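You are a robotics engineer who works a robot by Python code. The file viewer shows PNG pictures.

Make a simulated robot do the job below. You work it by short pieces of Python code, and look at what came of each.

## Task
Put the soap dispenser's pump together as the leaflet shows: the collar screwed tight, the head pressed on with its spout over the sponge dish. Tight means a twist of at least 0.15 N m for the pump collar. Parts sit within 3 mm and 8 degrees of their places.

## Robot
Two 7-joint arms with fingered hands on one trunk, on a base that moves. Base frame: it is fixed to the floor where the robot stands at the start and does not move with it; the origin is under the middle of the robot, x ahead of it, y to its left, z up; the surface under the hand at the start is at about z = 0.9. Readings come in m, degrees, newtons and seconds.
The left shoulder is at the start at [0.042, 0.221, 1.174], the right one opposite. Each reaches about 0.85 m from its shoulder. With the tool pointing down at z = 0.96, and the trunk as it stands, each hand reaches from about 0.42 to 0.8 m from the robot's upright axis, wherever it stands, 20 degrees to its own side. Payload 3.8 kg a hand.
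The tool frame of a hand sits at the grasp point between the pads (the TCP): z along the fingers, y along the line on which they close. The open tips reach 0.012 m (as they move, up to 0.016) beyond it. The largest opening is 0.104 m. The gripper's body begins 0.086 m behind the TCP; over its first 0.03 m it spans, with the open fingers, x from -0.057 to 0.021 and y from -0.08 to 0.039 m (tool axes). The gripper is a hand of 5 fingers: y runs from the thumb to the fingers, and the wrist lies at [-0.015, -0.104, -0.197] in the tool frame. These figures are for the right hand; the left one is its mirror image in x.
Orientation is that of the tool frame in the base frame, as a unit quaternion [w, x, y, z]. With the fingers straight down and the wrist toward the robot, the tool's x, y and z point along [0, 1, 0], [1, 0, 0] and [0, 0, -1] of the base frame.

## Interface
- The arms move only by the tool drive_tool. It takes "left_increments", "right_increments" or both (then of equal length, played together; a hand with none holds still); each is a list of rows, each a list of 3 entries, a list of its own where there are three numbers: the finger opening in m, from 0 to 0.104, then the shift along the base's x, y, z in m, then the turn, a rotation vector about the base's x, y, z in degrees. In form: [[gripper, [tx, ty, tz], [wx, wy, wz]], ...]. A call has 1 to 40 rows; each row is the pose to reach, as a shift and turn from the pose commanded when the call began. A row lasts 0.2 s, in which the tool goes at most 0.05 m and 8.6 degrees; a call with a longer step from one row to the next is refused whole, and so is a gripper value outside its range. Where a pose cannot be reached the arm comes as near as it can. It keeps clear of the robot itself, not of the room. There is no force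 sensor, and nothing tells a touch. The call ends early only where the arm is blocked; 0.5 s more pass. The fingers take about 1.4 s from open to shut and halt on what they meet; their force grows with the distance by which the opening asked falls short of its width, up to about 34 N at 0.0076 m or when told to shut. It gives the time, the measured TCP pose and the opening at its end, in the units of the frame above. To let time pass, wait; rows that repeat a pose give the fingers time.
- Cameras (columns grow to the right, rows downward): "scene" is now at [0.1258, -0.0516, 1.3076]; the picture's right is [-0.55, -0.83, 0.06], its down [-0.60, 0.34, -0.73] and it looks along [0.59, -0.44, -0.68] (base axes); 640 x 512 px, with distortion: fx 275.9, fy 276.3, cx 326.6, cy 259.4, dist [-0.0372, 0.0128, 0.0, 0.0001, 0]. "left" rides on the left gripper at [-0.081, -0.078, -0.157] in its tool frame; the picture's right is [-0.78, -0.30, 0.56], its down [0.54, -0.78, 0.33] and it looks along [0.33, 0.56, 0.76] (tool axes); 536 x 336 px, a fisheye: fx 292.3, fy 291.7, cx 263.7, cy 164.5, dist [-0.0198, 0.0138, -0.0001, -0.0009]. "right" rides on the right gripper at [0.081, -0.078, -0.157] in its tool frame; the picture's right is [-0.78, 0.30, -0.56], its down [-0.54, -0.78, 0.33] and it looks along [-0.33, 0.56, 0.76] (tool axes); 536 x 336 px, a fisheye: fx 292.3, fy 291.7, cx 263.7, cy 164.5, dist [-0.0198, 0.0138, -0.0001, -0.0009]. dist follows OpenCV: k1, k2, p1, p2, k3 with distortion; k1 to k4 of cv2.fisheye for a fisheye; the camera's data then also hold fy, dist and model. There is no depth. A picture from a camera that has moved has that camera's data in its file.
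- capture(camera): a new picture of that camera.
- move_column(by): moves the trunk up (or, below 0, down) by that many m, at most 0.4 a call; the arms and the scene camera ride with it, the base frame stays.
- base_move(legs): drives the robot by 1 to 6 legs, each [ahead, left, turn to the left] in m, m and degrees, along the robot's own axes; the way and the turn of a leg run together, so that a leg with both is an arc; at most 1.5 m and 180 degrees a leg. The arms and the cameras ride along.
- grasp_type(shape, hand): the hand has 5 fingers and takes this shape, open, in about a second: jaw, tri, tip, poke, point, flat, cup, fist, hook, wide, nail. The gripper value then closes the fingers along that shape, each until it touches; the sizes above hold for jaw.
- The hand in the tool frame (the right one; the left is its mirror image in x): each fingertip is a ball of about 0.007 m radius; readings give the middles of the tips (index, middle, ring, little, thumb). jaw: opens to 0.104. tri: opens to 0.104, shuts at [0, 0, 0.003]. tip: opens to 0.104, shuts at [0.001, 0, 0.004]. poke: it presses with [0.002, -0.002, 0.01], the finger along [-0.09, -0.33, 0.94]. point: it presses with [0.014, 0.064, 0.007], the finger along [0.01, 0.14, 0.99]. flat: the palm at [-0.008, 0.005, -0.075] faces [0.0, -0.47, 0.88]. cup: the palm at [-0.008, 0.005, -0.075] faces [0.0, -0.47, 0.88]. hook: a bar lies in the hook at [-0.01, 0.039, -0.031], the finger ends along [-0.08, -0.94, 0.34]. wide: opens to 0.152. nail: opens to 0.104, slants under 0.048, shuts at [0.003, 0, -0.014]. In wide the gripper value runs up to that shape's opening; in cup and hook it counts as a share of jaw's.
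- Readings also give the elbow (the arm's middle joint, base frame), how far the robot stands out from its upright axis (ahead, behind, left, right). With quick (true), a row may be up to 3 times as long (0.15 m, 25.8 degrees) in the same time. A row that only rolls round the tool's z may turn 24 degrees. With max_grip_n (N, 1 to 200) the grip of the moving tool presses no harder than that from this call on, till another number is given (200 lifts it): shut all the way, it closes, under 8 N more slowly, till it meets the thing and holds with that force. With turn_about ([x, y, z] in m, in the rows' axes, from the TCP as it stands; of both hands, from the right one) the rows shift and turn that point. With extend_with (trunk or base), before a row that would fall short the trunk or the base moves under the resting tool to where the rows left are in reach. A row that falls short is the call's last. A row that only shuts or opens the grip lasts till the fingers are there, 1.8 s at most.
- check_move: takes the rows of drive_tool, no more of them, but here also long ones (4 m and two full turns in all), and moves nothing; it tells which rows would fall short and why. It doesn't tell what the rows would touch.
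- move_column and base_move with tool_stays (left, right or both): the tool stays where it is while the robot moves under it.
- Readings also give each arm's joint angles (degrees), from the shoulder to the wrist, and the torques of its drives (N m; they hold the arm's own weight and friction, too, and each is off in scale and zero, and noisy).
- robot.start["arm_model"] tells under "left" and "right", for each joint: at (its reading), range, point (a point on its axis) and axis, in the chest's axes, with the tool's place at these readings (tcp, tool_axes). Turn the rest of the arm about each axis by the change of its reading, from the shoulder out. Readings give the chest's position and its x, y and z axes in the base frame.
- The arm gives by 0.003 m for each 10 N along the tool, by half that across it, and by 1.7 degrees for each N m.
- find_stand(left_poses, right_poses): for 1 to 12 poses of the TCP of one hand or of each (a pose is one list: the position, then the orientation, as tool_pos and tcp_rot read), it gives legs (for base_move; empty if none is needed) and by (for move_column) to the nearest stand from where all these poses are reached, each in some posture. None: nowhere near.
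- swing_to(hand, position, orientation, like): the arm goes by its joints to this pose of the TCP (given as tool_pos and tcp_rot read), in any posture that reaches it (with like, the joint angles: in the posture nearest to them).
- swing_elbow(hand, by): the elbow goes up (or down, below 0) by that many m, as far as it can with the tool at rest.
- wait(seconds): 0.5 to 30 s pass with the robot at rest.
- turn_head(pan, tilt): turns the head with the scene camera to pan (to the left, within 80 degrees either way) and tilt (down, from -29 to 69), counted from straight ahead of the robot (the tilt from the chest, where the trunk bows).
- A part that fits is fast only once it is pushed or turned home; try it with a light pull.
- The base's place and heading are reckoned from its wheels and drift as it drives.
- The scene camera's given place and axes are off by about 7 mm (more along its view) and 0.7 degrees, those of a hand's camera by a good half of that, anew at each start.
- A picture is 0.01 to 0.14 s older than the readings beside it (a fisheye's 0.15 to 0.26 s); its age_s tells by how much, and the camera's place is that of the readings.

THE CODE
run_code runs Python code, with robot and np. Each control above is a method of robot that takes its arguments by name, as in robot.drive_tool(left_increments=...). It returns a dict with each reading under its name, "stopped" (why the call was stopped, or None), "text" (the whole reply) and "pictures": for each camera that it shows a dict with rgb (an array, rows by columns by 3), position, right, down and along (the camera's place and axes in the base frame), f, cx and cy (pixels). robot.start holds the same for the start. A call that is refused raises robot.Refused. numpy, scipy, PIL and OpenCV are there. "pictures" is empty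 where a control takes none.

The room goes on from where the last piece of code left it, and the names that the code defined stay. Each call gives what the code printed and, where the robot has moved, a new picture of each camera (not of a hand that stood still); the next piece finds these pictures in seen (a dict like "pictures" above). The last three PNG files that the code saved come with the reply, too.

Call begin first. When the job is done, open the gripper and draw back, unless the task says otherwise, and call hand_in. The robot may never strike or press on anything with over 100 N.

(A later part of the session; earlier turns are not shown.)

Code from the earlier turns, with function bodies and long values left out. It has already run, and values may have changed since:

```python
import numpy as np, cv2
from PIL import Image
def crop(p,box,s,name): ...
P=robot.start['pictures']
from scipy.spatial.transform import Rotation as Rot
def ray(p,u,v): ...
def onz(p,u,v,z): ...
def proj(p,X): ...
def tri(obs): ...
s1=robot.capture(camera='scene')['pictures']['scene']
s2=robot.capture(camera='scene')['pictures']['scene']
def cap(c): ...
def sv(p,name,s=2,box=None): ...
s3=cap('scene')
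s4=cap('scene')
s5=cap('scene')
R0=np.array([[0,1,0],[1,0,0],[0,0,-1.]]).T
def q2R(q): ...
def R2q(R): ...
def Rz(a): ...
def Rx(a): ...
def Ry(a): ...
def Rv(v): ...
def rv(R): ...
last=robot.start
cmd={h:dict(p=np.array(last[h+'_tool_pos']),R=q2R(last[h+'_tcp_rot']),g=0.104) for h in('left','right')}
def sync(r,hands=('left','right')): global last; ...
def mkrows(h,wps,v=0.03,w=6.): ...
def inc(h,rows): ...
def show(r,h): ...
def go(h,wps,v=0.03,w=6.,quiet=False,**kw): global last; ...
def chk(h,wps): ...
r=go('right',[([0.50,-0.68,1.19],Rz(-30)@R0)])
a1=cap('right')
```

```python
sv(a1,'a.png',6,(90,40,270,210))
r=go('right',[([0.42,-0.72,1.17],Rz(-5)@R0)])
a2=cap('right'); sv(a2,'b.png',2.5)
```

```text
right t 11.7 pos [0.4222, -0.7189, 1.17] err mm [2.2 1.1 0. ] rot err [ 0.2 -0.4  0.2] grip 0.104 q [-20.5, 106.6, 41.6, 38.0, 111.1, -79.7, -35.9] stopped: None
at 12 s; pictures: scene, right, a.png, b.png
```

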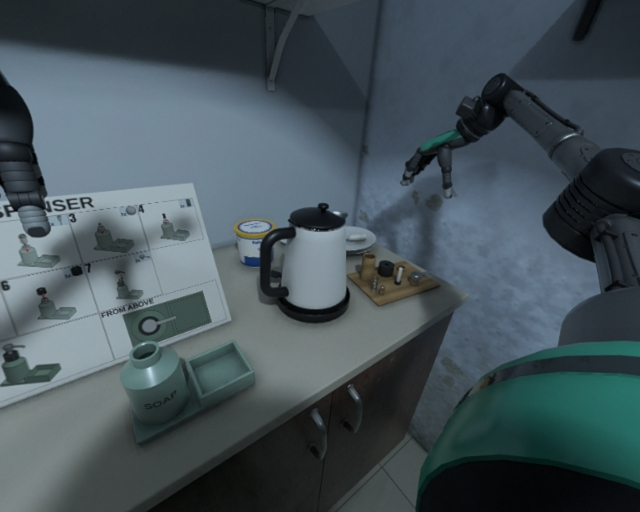

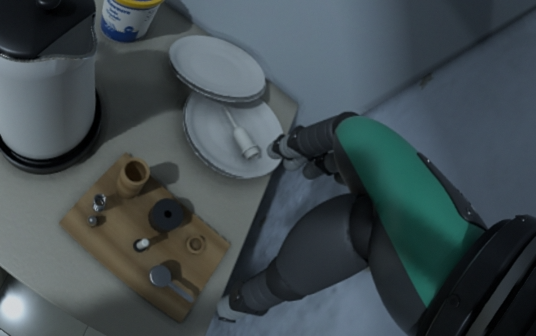

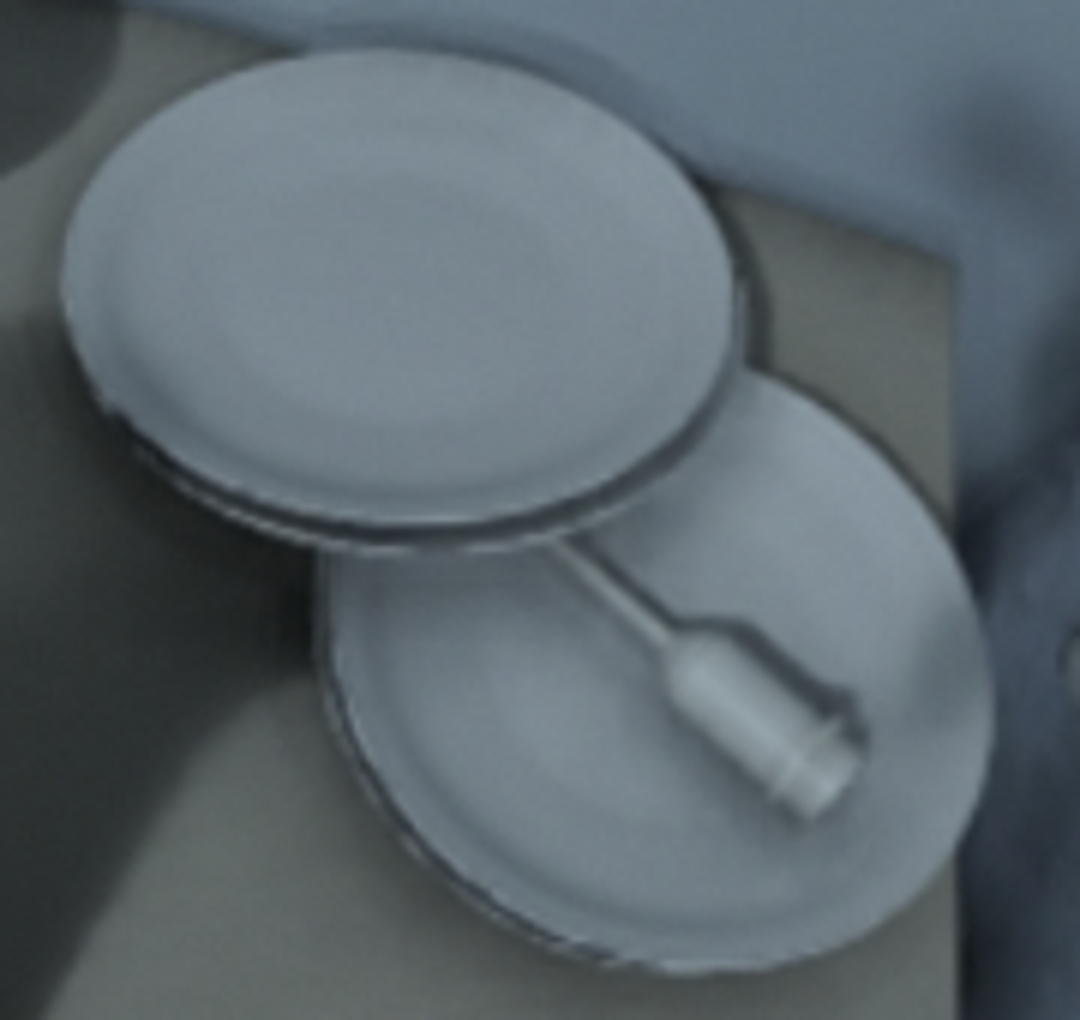

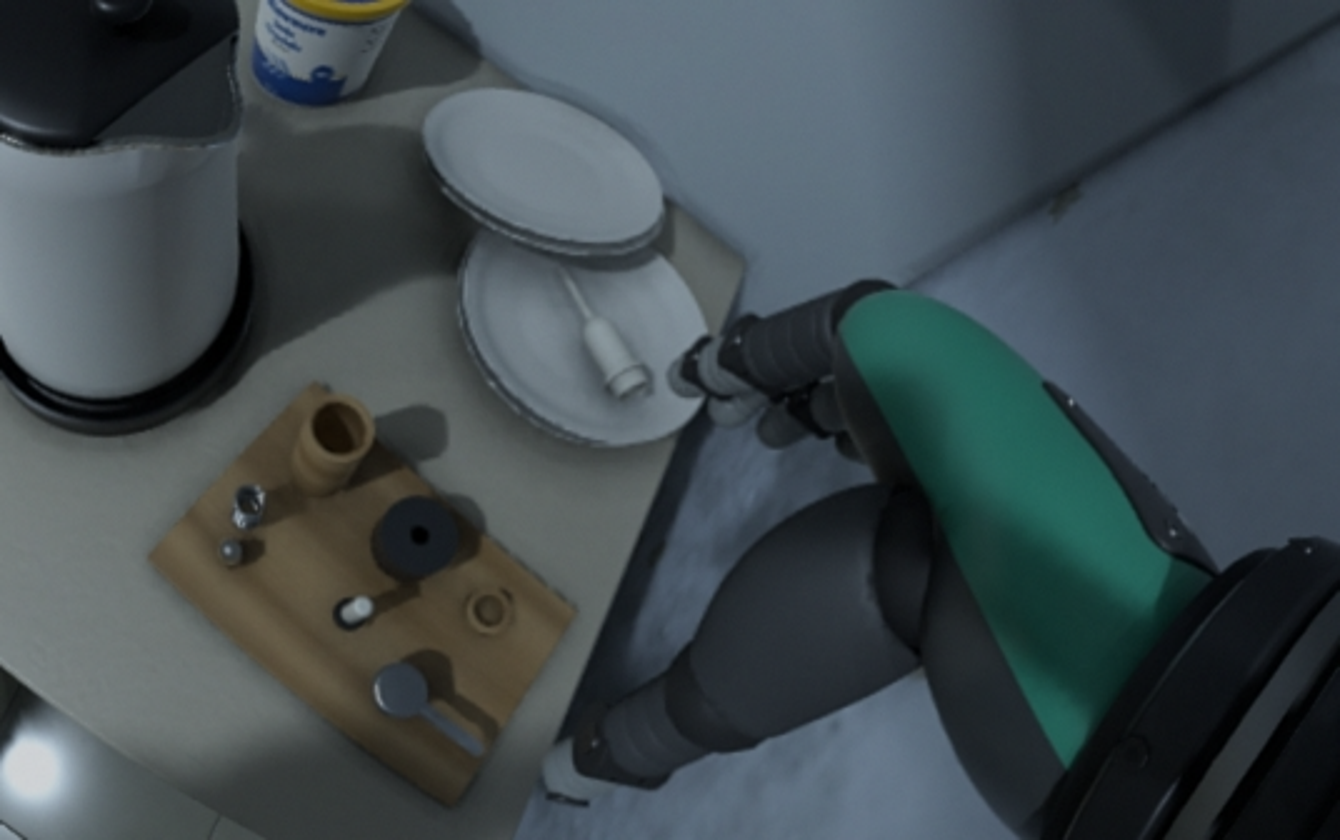

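```python
def U(X,Y,s,box=(0,0)): return ((X+.5)/s-.5+box[0],(Y+.5)/s-.5+box[1])
print('top',tri([(a1,*U(835,790,6,(90,40))),(a2,*U(632,385,2.5))]))
print('joint',tri([(a1,*U(672,645,6,(90,40))),(a2,*U(590,318,2.5))]))
robot.turn_head(pan=-80,tilt=62); s6=cap('scene'); sv(s6,'a.png',1.6)
robot.turn_head(pan=-20,tilt=69); s7=cap('scene'); sv(s7,'b.png',1.6)
sv(a2,'c.png',6,(160,70,300,190))
```

```text
top (array([ 0.6199, -0.7934,  0.952 ]), [[-0.4, 0.2], [0.3, -0.0]])
joint (array([ 0.6666, -0.7559,  0.9321]), [[-0.6, 0.3], [0.6, -0.0]])
at 15 s; pictures: scene, a.png, b.png, c.png
```

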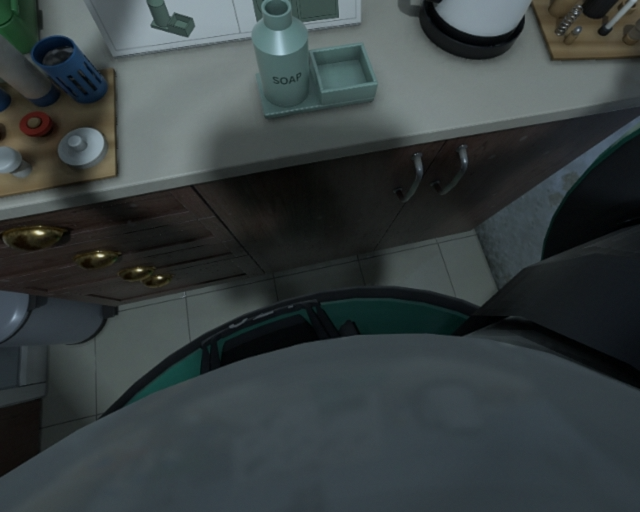

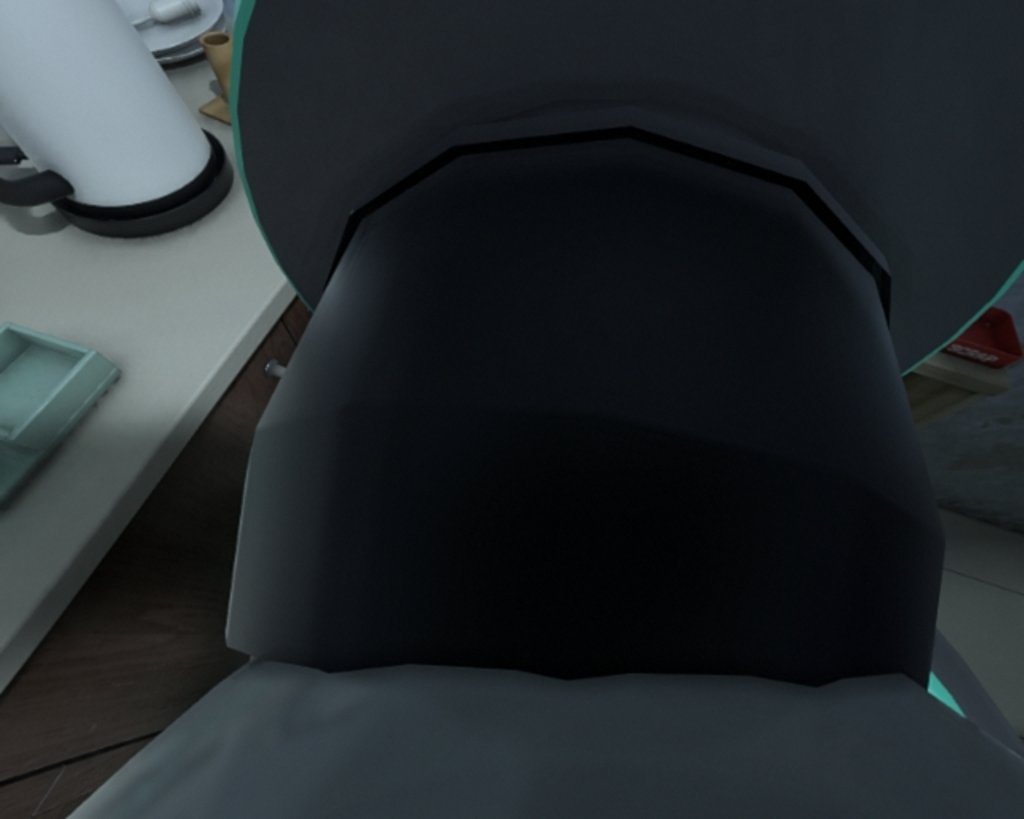

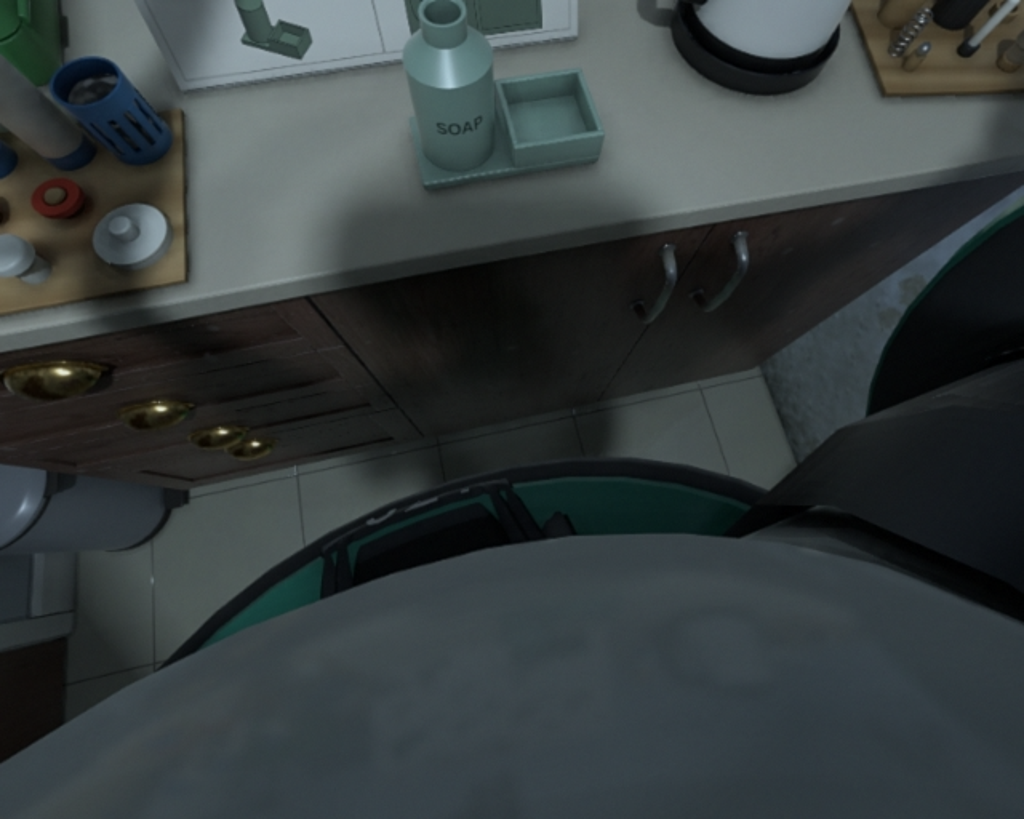

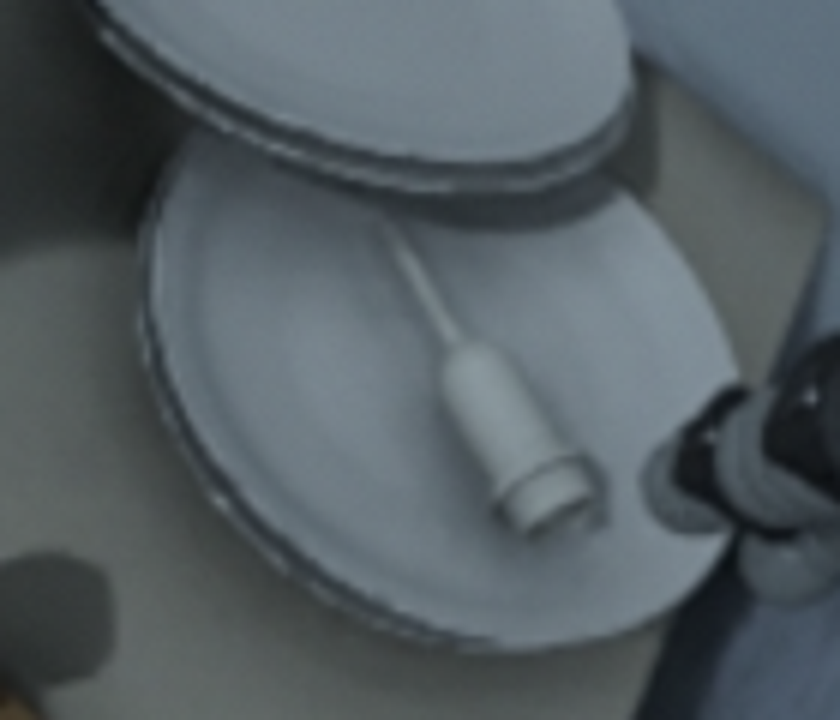

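```python
for z in (0.75,0.8,0.85):
    print(z,[onz(s6,X/1.6,Y/1.6,z) for X,Y in [(1010,380),(915,368)]],[onz(s4,X/1.6,Y/1.6,z) for X,Y in [(705,597),(700,612),(950,760),(1000,790)]])
print('handle',tri([(s7,668/1.6,250/1.6),(P['scene'],360,331)]),tri([(s7,742/1.6,236/1.6),(P['scene'],397,316)]))
print('cab floor',onz(s7,760/1.6,367/1.6,0),onz(s7,430/1.6,445/1.6,0))
print('base front',[onz(s1,X/2,Y/2,0.25) for X,Y in [(620,945),(560,965),(750,985)]])
print(last['stands out'])
chk('right',[([0.25,-0.62,1.17],Rz(-50)@R0),([0.15,-0.62,1.15],Rz(-100)@R0)])
```

```text
0.75 [array([-0.7568, -0.6024,  0.75  ]), array([-0.5801, -0.5819,  0.75  ])] [array([-0.2508, -0.9807,  0.75  ]), array([-0.229 , -0.9253,  0.75  ]), array([-0.5495, -0.6951,  0.75  ]), array([-0.5911, -0.6656,  0.75  ])]
0.8 [array([-0.6801, -0.552 ,  0.8   ]), array([-0.5201, -0.5334,  0.8   ])] [array([-0.2241, -0.9077,  0.8   ]), array([-0.2041, -0.8569,  0.8   ]), array([-0.498 , -0.6457,  0.8   ]), array([-0.5362, -0.6187,  0.8   ])]
0.85 [array([-0.6034, -0.5015,  0.85  ]), array([-0.46  , -0.4849,  0.85  ])] [array([-0.1974, -0.8347,  0.85  ]), array([-0.1793, -0.7885,  0.85  ]), array([-0.4466, -0.5964,  0.85  ]), array([-0.4813, -0.5718,  0.85  ])]
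handle (array([ 0.3027, -0.2678,  0.8913]), [[1.0, 0.4], [-1.0, -0.2]]) (array([ 0.2848, -0.3346,  0.9088]), [[1.1, 0.4], [-1.0, -0.2]])
cab floor [ 0.305  -0.9493  0.    ] [0.4108 0.1008 0.    ]
base front [array([0.2018, 0.1531, 0.25  ]), array([0.1482, 0.2297, 0.25  ]), array([ 0.2216, -0.0457,  0.25  ])]
[0.569, 0.316, 0.295, 0.784]
every row is in reach
right fingertips at the last pose, as now bent (base frame): [[0.146, -0.678, 1.147], [0.129, -0.676, 1.146], [0.113, -0.673, 1.15], [0.098, -0.669, 1.169], [0.161, -0.562, 1.148]]
at 15 s; pictures: scene
```

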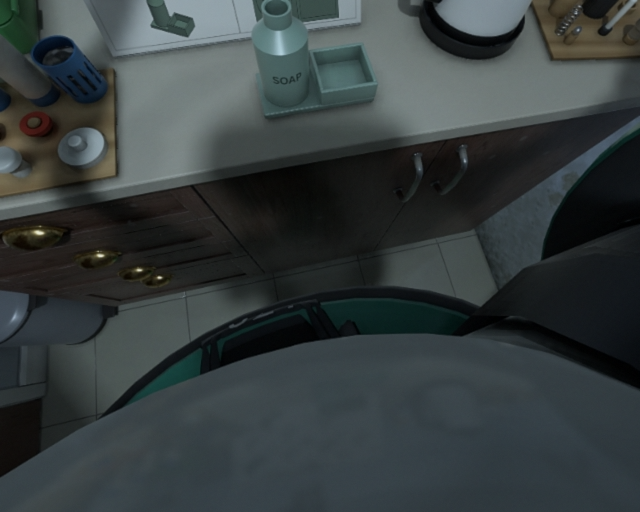

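```python
r=go('right',[([0.25,-0.62,1.17],Rz(-50)@R0),([0.15,-0.62,1.15],Rz(-110)@R0)])
a3=cap('right'); sv(a3,'a.png',2.5)
```

```text
right t 19.9 pos [0.1501, -0.6227, 1.1501] err mm [ 0.1 -2.7  0.1] rot err [-0.3 -0.3 -0.1] grip 0.104 q [72.9, 139.1, -50.4, 119.1, 79.3, -103.6, 90.9] stopped: None
at 20 s; pictures: scene, right, a.png
```

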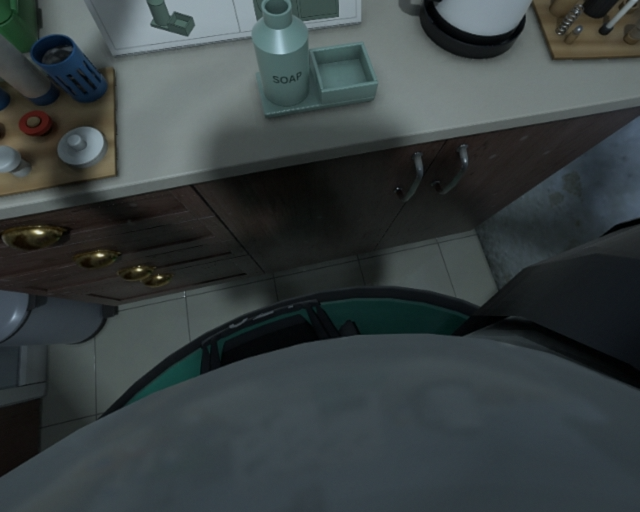

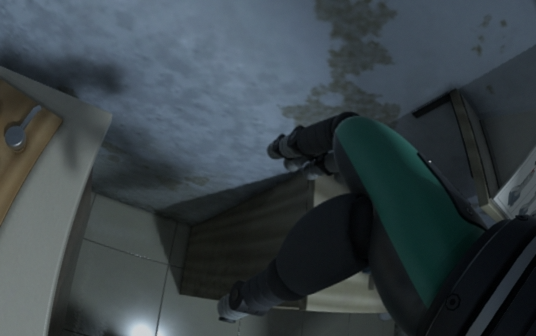

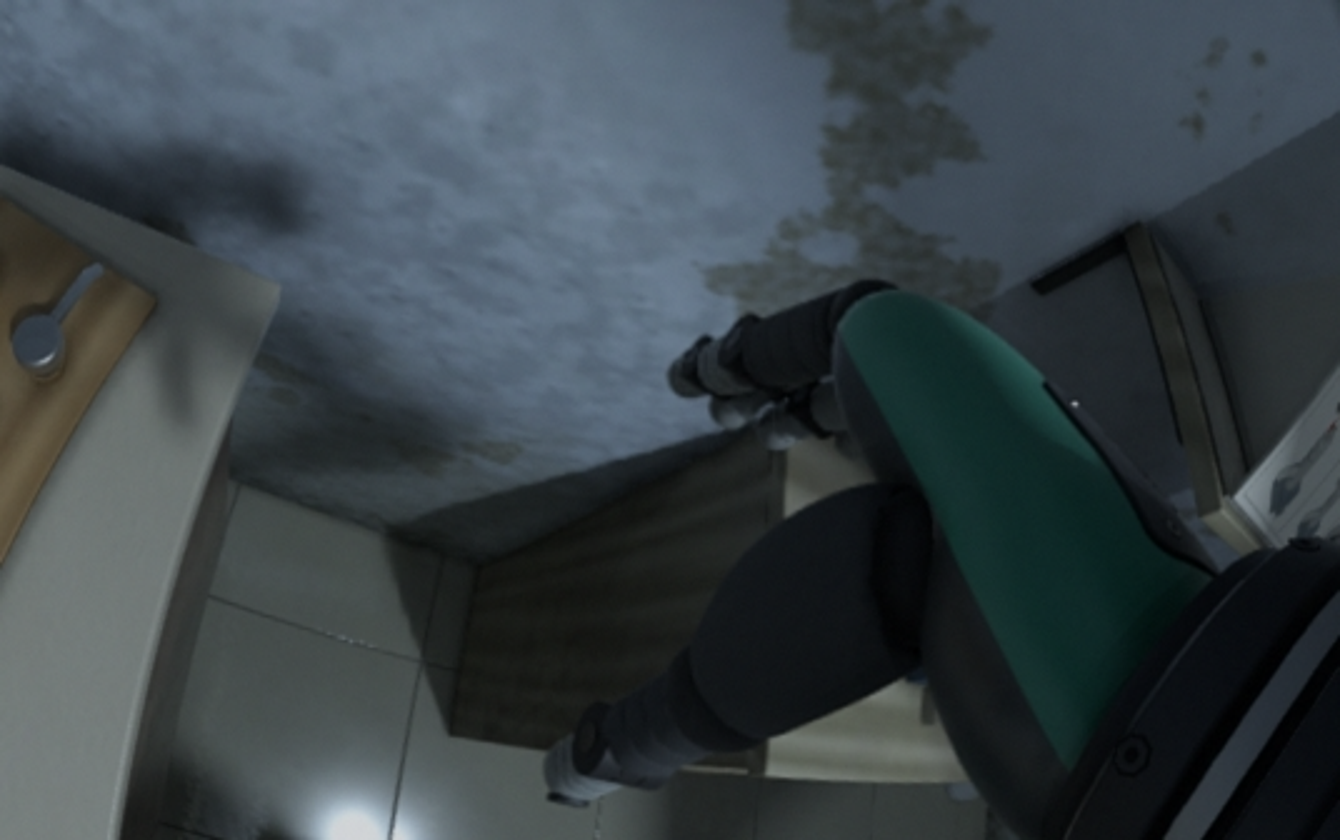

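```python
print('floor front corner',onz(a3,450/2.5,735/2.5,0),'back',onz(a3,478/2.5,565/2.5,0),'wall',onz(a3,237/2.5,482/2.5,0))
for z in(0.8,0.82,0.85): print(onz(a3,765/2.5,775/2.5,z))
print('low shelf',tri([(a3,1215/2.5,515/2.5),(s4,785/1.6,437/1.6)]))
r=go('right',[([0.25,-0.55,1.2],Rz(-50)@R0),([0.36,-0.45,1.25],Rz(0)@R0)])
```

```text
floor front corner [-0.1636 -0.5266  0.    ] back [-0.1992 -0.8547  0.    ] wall [ 0.2765 -0.9181  0.    ]
[-0.1981 -0.5215  0.8   ]
[-0.1804 -0.5237  0.82  ]
[-0.1537 -0.5269  0.85  ]
low shelf (array([-0.1728, -0.6545,  1.2163]), [[-0.4, 0.2], [0.1, -0.3]])
right t 24.4 pos [0.3613, -0.4481, 1.2496] err mm [ 1.3  1.9 -0.4] rot err [ 0.3 -0.3 -0.2] grip 0.104 q [74.7, 95.5, -19.8, 105.5, 97.9, -99.6, 14.1] stopped: None
at 24 s; pictures: scene, right
```

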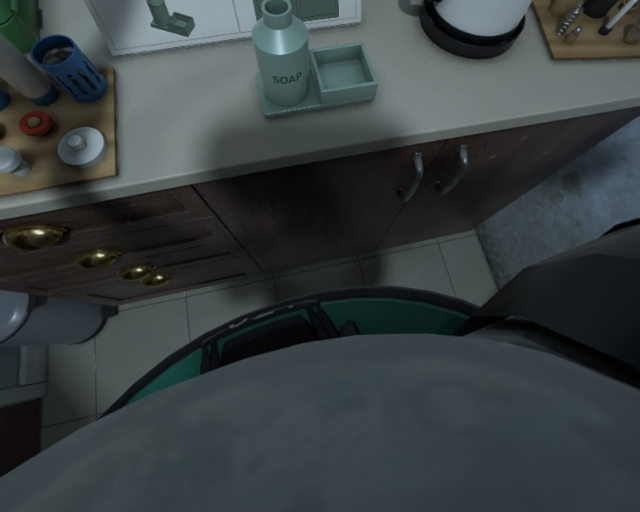

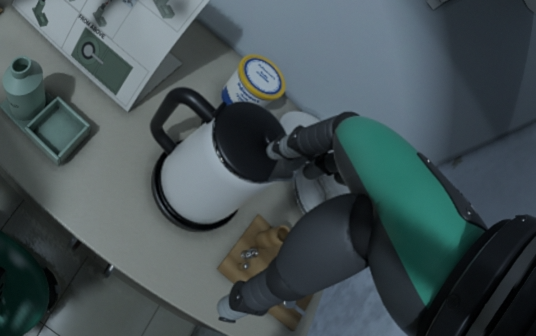

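```python
import time
robot.turn_head(pan=-10,tilt=42)
r=robot.base_move(legs=[[0.03,-0.19,0]]); sync(r); print(r['text'])
```

```text
time_s: 27.5
left_tool_pos: [0.5243, -0.2528, 1.2254]
left_tcp_rot: [0.001, 0.707, 0.707, -0.001]
left_grip_width: 0.1032
left_shape: jaw
left_fingertips: [[-0.0059, 0.0582, 0.0028], [0.0113, 0.0587, 0.0033], [0.0272, 0.0594, -0.0004], [0.0429, 0.0567, -0.0195], [0.0002, -0.0591, 0.0019]]
left_joint angles: [106.1, 3.9, -57.4, 82.6, 56.1, -113.0, 63.6]
left_joint torques: [13.3, 0.93, 5.73, 1.96, -0.43, 0.44, 0.12]
left_elbow: [0.3591, 0.0229, 1.2386]
right_tool_pos: [0.3934, -0.6358, 1.2494]
right_tcp_rot: [0.002, 0.708, 0.706, 0.001]
right_grip_width: 0.104
right_shape: jaw
right_fingertips: [[0.0058, 0.0575, 0.0034], [-0.0105, 0.0592, 0.0043], [-0.0282, 0.059, -0.0003], [-0.0426, 0.0563, -0.0188], [0.0002, -0.0589, 0.0023]]
right_joint angles: [74.7, 95.2, -19.6, 105.6, 97.5, -99.9, 14.2]
right_joint torques: [5.68, 5.74, 8.57, -1.36, -0.15, 0.5, 0.09]
right_elbow: [0.0702, -0.7067, 1.2067]
trunk travel left (down, up): [-0.25, 0.207]
robot x, y, heading: [0.0298, -0.1917, -0.1]
stands out: [0.569, 0.35, 0.33, 0.571]
chest position: [0.0348, -0.1887, 1.1774]
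chest axes: [[0.9936, -0.0002, -0.1133], [-0.0001, 1.0, -0.0024], [0.1133, 0.0024, 0.9936]]
head pan, tilt: [-10.0, 41.9]
at 28 s; pictures: scene, right, left
```

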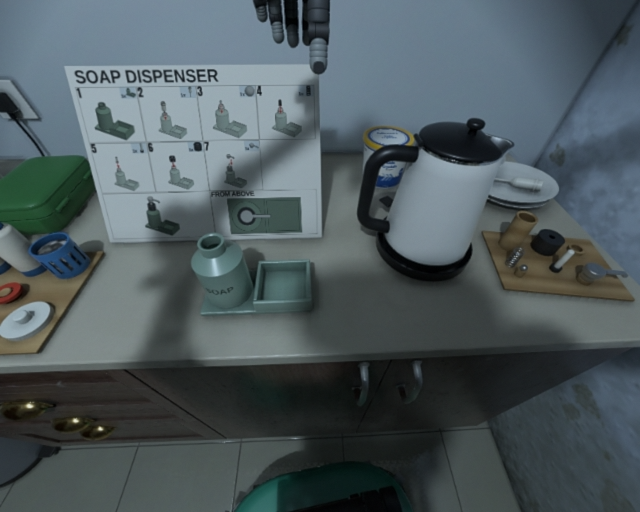

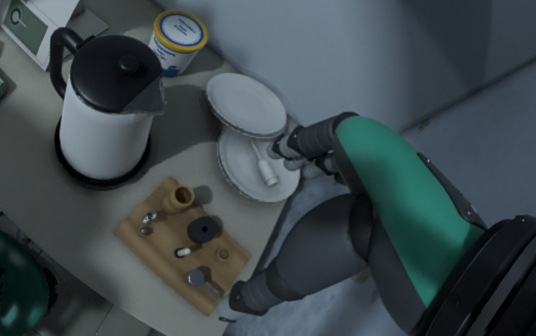

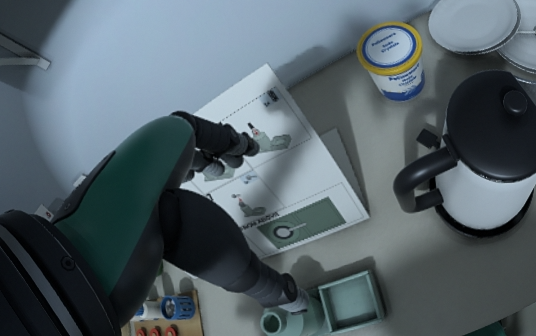

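```python
r=go('left',[([0.52,-0.05,1.22],),([0.53,0.03,1.14],Rz(-25)@Ry(-20)@R0)])
l1=cap('left'); sv(l1,'a.png',4,(200,0,536,300))
for sh in ('tri','tip'):
    r=robot.grasp_type(shape=sh,hand='right'); print(sh,r['right_fingertips'],r['right_grip_width'])
    for g in (0.04,0.02,0.0):
        r=go('right',[(None,None,g)],quiet=True); print('  ',g,r['right_fingertips'],r['right_grip_width'])
        if g==0.02: sv(cap('right'),'b.png' if sh=='tri' else 'c.png',2)
    r=go('right',[(None,None,0.104)],quiet=True)
```

```text
left t 30.6 pos [0.5306, 0.0257, 1.1411] err mm [ 0.6 -4.3  1.1] rot err [0.2 0.  0.1] grip 0.1035 q [88.5, 79.6, -59.8, 124.3, 80.2, -56.1, 24.5] stopped: None
tri [[0.008, 0.0575, 0.0025], [-0.0091, 0.0587, 0.0043], [-0.0251, -0.0069, -0.0515], [-0.0368, -0.0089, -0.0568], [0.0002, -0.0589, 0.0023]] 0.1019
   0.04 [[0.0089, 0.0274, 0.0037], [-0.0081, 0.0269, 0.0041], [-0.0248, -0.007, -0.0551], [-0.0364, -0.0082, -0.0615], [0.0004, -0.0277, 0.0041]] 0.0404
   0.02 [[0.0092, 0.0155, 0.0035], [-0.0081, 0.0166, 0.0031], [-0.0248, -0.0064, -0.0558], [-0.0364, -0.0082, -0.0615], [0.0002, -0.015, 0.0019]] 0.0189
   0.0 [[0.0096, 0.0042, 0.0027], [-0.0092, 0.002, 0.0032], [-0.0251, -0.0067, -0.0577], [-0.0365, -0.008, -0.0639], [0.0009, 0.002, 0.0013]] 0.0
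tip [[-0.0005, 0.0582, 0.0017], [-0.0093, -0.0024, -0.0459], [-0.0253, -0.0072, -0.0552], [-0.0358, -0.0079, -0.0622], [0.001, -0.059, 0.0025]] 0.1038
   0.04 [[-0.0004, 0.0261, 0.0045], [-0.0086, -0.0037, -0.0472], [-0.0253, -0.0072, -0.0552], [-0.036, -0.0076, -0.062], [0.0001, -0.0274, 0.0039]] 0.0366
   0.02 [[0.0007, 0.0164, 0.0034], [-0.0086, -0.0037, -0.0472], [-0.0257, -0.007, -0.0564], [-0.0362, -0.0082, -0.0623], [0.0008, -0.0166, 0.0036]] 0.0193
   0.0 [[0.0026, 0.0035, 0.0039], [-0.0091, -0.0048, -0.0502], [-0.0251, -0.0064, -0.0581], [-0.0361, -0.0079, -0.0634], [-0.0023, -0.0024, 0.0023]] 0.0
at 49 s; pictures: scene, right, left, a.png, b.png, c.png
```

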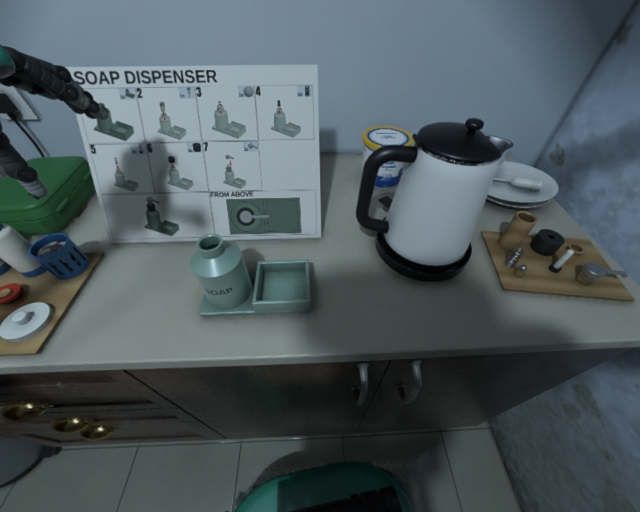

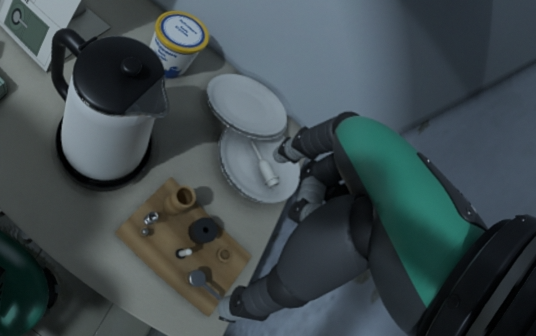

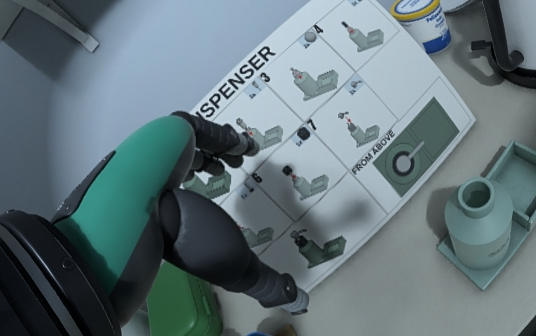

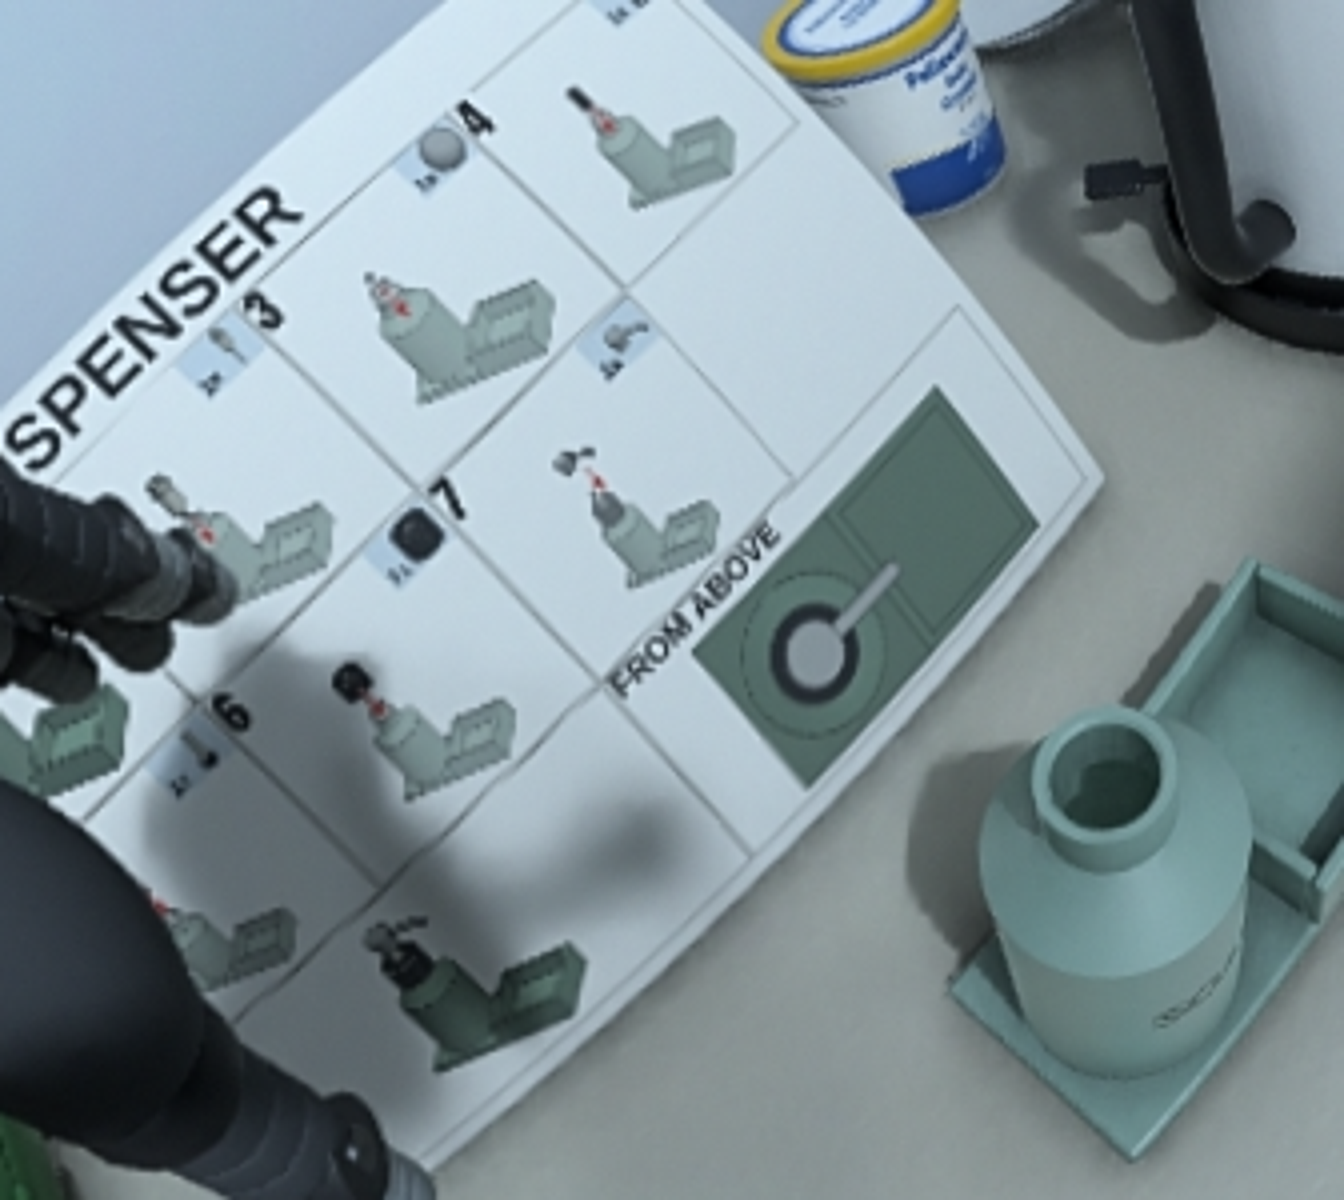

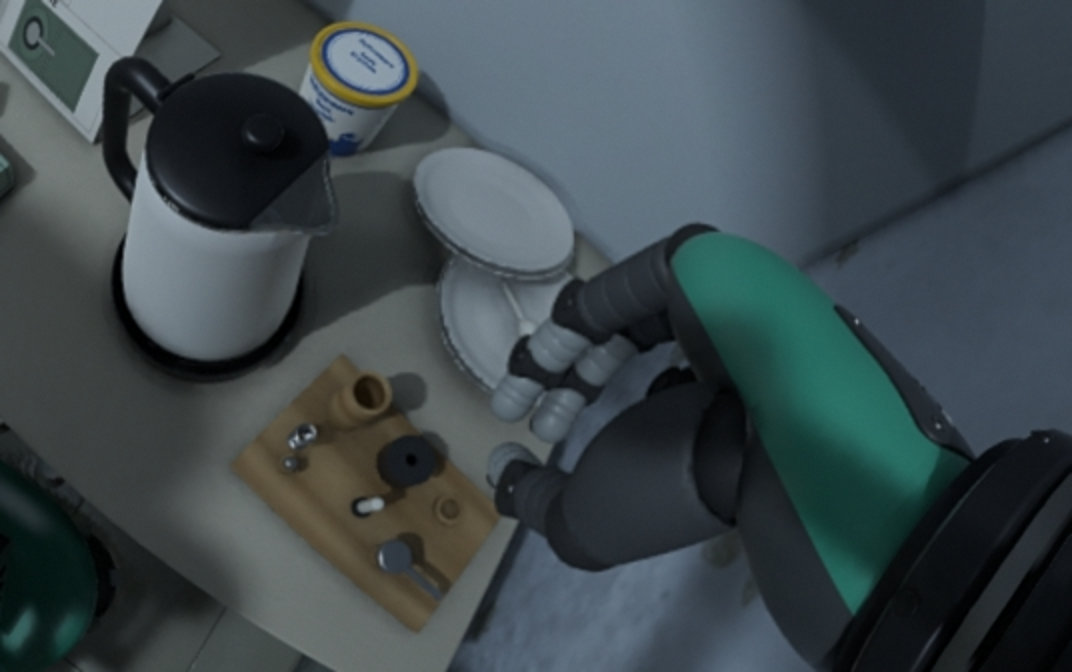

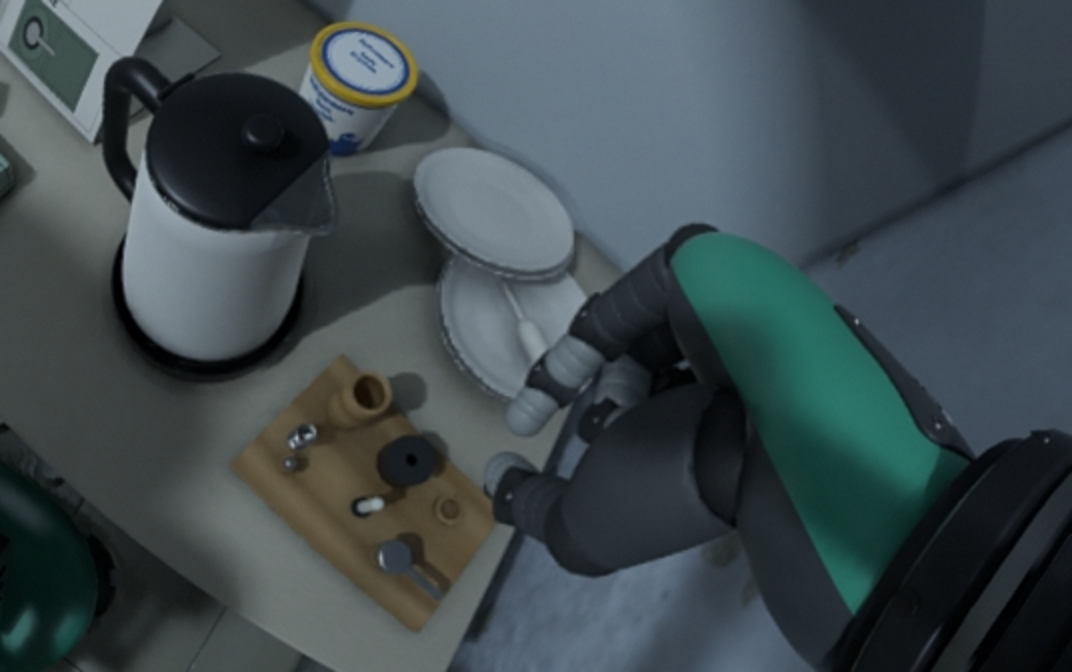

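```python
import pickle
views={}
def shot(h,name):
    robot.wait(seconds=0.5)
    r=robot.capture(camera=h); p=r['pictures'][h]
    rr=r if (h+'_tool_pos') in r else last
    p['tp']=np.array(rr[h+'_tool_pos']); p['tR']=q2R(rr[h+'_tcp_rot']); p['tips']=np.array(rr[h+'_fingertips']); p['hand']=h
    views[name]=p; return p
r=robot.capture(camera='right'); print(r.keys())
go('right',[(None,None,0.02)],quiet=True)
poses=[([0.42,-0.74,1.10],Rz(0)@R0),([0.40,-0.75,1.03],Rz(-10)@R0),([0.44,-0.76,1.06],Rz(-45)@R0),([0.42,-0.72,1.08],Rz(-80)@R0)]
ims=[]
for i,(p,R) in enumerate(poses):
    r=go('right',[(p,R)]); print(r['right_elbow'])
    if r['stopped']: break
    ims.append(shot('right','c%d'%i)['rgb'])
def mosaic(ims,name,cols=2,s=1.3):
    h,w=ims[0].shape[:2]; n=len(ims); rows=(n+cols-1)//cols
    M=np.zeros((rows*h,cols*w,3),np.uint8)
    for i,im in enumerate(ims): M[(i//cols)*h:(i//cols+1)*h,(i%cols)*w:(i%cols+1)*w]=im
    Image.fromarray(M).resize((int(M.shape[1]*s),int(M.shape[0]*s)),Image.BICUBIC).save(name)
mosaic(ims,'a.png')
```

```text
dict_keys(['stopped', 'text', 'taken', 'pictures'])
right t 55.3 pos [0.4203, -0.7443, 1.1012] err mm [ 0.3 -4.3  1.2] rot err [ 0.3 -0.  -0. ] grip 0.0183 q [75.4, 111.3, -55.4, 101.0, 105.1, -66.3, -7.2] stopped: None
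[0.0037, -0.6945, 1.2201]
right t 56.9 pos [0.4, -0.7542, 1.0291] err mm [ 0.  -4.2 -0.9] rot err [ 0.3 -0.   0. ] grip 0.0183 q [72.4, 118.7, -66.6, 109.2, 99.6, -51.3, 3.4] stopped: None
[-0.0259, -0.6794, 1.2312]
right t 59.1 pos [0.4398, -0.7645, 1.0599] err mm [-0.2 -4.5 -0.1] rot err [ 0.4 -0.2 -0.1] grip 0.0183 q [61.9, 108.5, -49.3, 108.4, 73.6, -70.0, 53.6] stopped: None
[0.0252, -0.6962, 1.2299]
right t 61.3 pos [0.4213, -0.7215, 1.0799] err mm [ 1.3 -1.5 -0.1] rot err [ 0.2 -0.1  0.1] grip 0.0183 q [58.6, 96.6, -37.0, 113.6, 62.1, -105.6, 90.5] stopped: None
[0.0762, -0.7054, 1.2019]
at 62 s; pictures: scene, right, a.png
```

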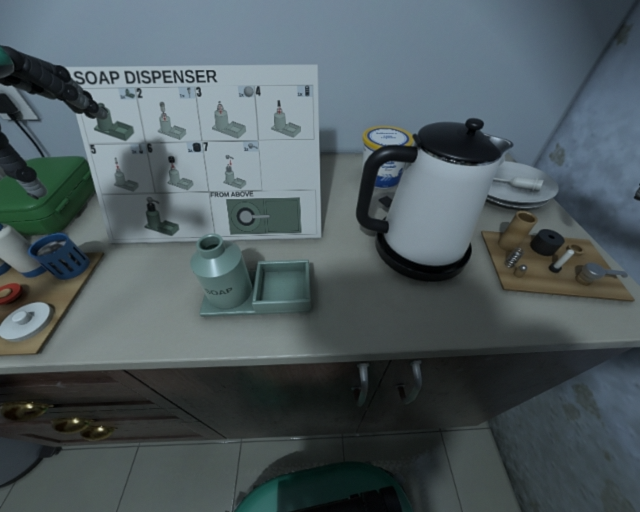

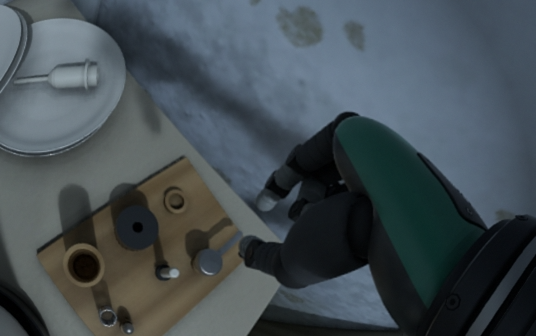

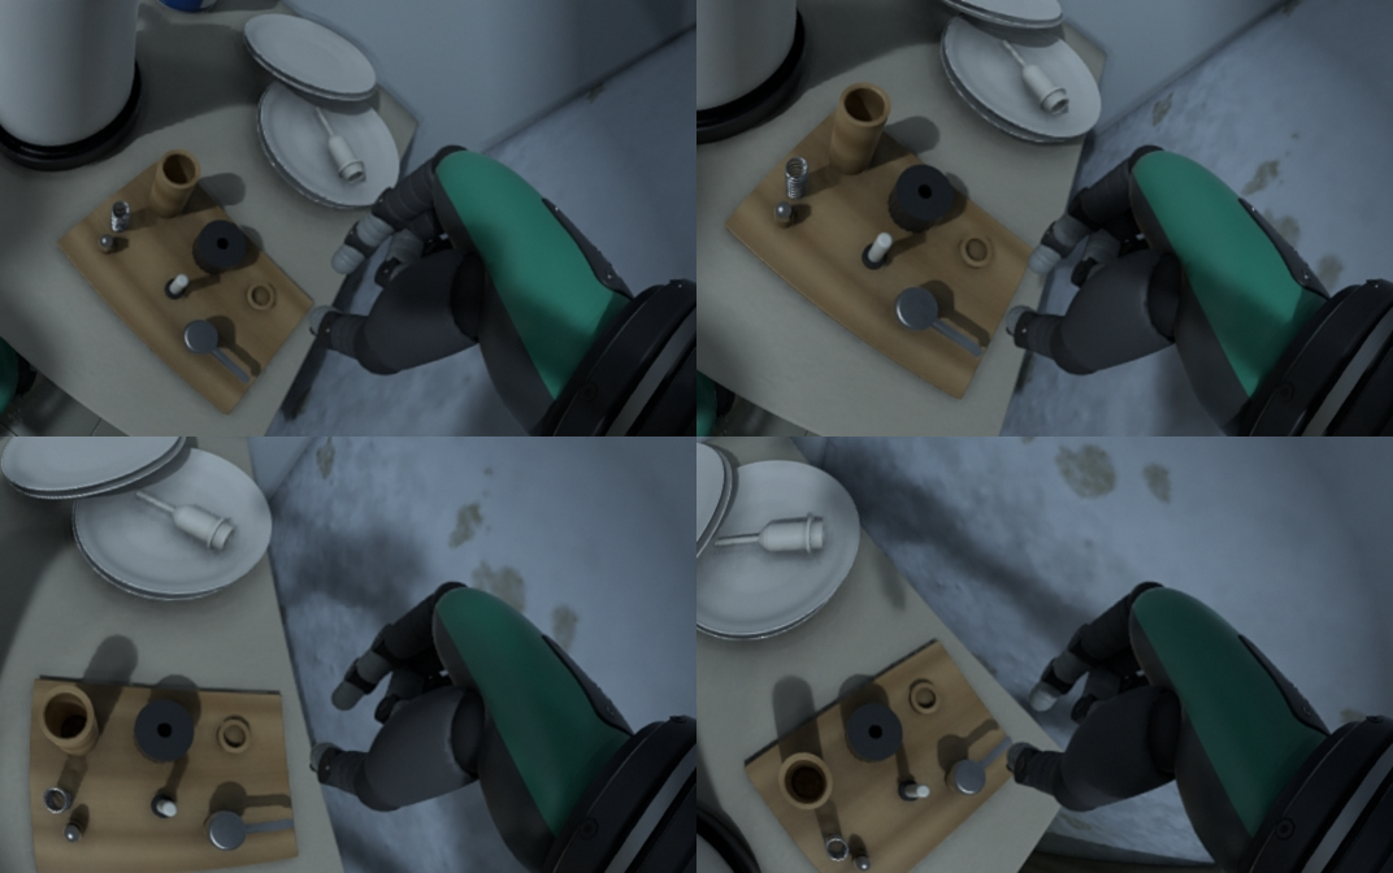

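```python
def shot(h,name):
    global last
    rr=robot.wait(seconds=0.5); last=rr
    p=robot.capture(camera=h)['pictures'][h]
    p['tp']=np.array(rr[h+'_tool_pos']); p['tR']=q2R(rr[h+'_tcp_rot']); p['tips']=np.array(rr[h+'_fingertips']); p['hand']=h
    views[name]=p; return p
poses=[([0.40,-0.73,1.04],Rz(-25)@Ry(-25)@R0),([0.36,-0.66,1.06],Rz(-30)@Ry(-10)@Rx(-20)@R0)]
for i,(p,R) in enumerate(poses):
    print('cam at',p+R@[0.081,-0.078,-0.157],'wrist',p+R@[-0.015,-0.104,-0.197])
    r=go('right',[(p,R)]); print(r['right_elbow'],r['chest position'],r['chest axes'])
    if r['stopped']: break
    shot('right','c%d'%(i+4))
for k,p in views.items():
    print(k,p['tR'].T@(p['position']-p['tp']), p['tR'].T@p['right'],p['tR'].T@p['along'])
mosaic([views['c4']['rgb'],views['c5']['rgb']],'a.png')
```

```text
cam at [ 0.31   -0.5987  1.1493] wrist [ 0.2328 -0.6686  1.1746]
right t 64.5 pos [0.3992, -0.7319, 1.0393] err mm [-0.8 -1.9 -0.7] rot err [ 0.1 -0.   0.2] grip 0.0183 q [69.1, 133.7, -75.4, 133.0, 40.6, -25.7, 69.2] stopped: None
[-0.0824, -0.6446, 1.262] [0.0342, -0.1922, 1.1783] [[0.9937, 0.0, -0.1124], [0.0, 1.0, 0.0], [0.1124, 0.0, 0.9937]]
cam at [ 0.3404 -0.4988  1.1645] wrist [ 0.2693 -0.5461  1.2293]
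right t 66.5 pos [0.3673, -0.6751, 1.0577] err mm [  7.3 -15.1  -2.3] rot err [ 1.7 -3.2  1.7] grip 0.0183 q [57.7, 130.9, -49.6, 143.9, 58.0, -61.8, 64.9] stopped: None
[-0.0479, -0.6483, 1.2956] [0.0351, -0.1907, 1.176] [[0.9934, -0.0001, -0.1147], [0.0001, 1.0, 0.0002], [0.1147, -0.0002, 0.9934]]
c0 [ 0.0829 -0.0788 -0.1562] [-0.7747  0.2961 -0.5587] [-0.3366  0.5548  0.7608]
c1 [ 0.0822 -0.079  -0.1573] [-0.7747  0.2959 -0.5587] [-0.3364  0.5553  0.7605]
c2 [ 0.0813 -0.0808 -0.1577] [-0.7749  0.2952 -0.559 ] [-0.3354  0.5574  0.7595]
c3 [ 0.0809 -0.0783 -0.1567] [-0.7771  0.2959 -0.5555] [-0.3333  0.5552  0.762 ]
c4 [ 0.0815 -0.0772 -0.1571] [-0.7755  0.2975 -0.5568] [-0.3347  0.5542  0.7622]
c5 [ 0.0807 -0.079  -0.1565] [-0.7766  0.2947 -0.5569] [-0.335   0.5555  0.7611]
at 67 s; pictures: scene, right, a.png
```

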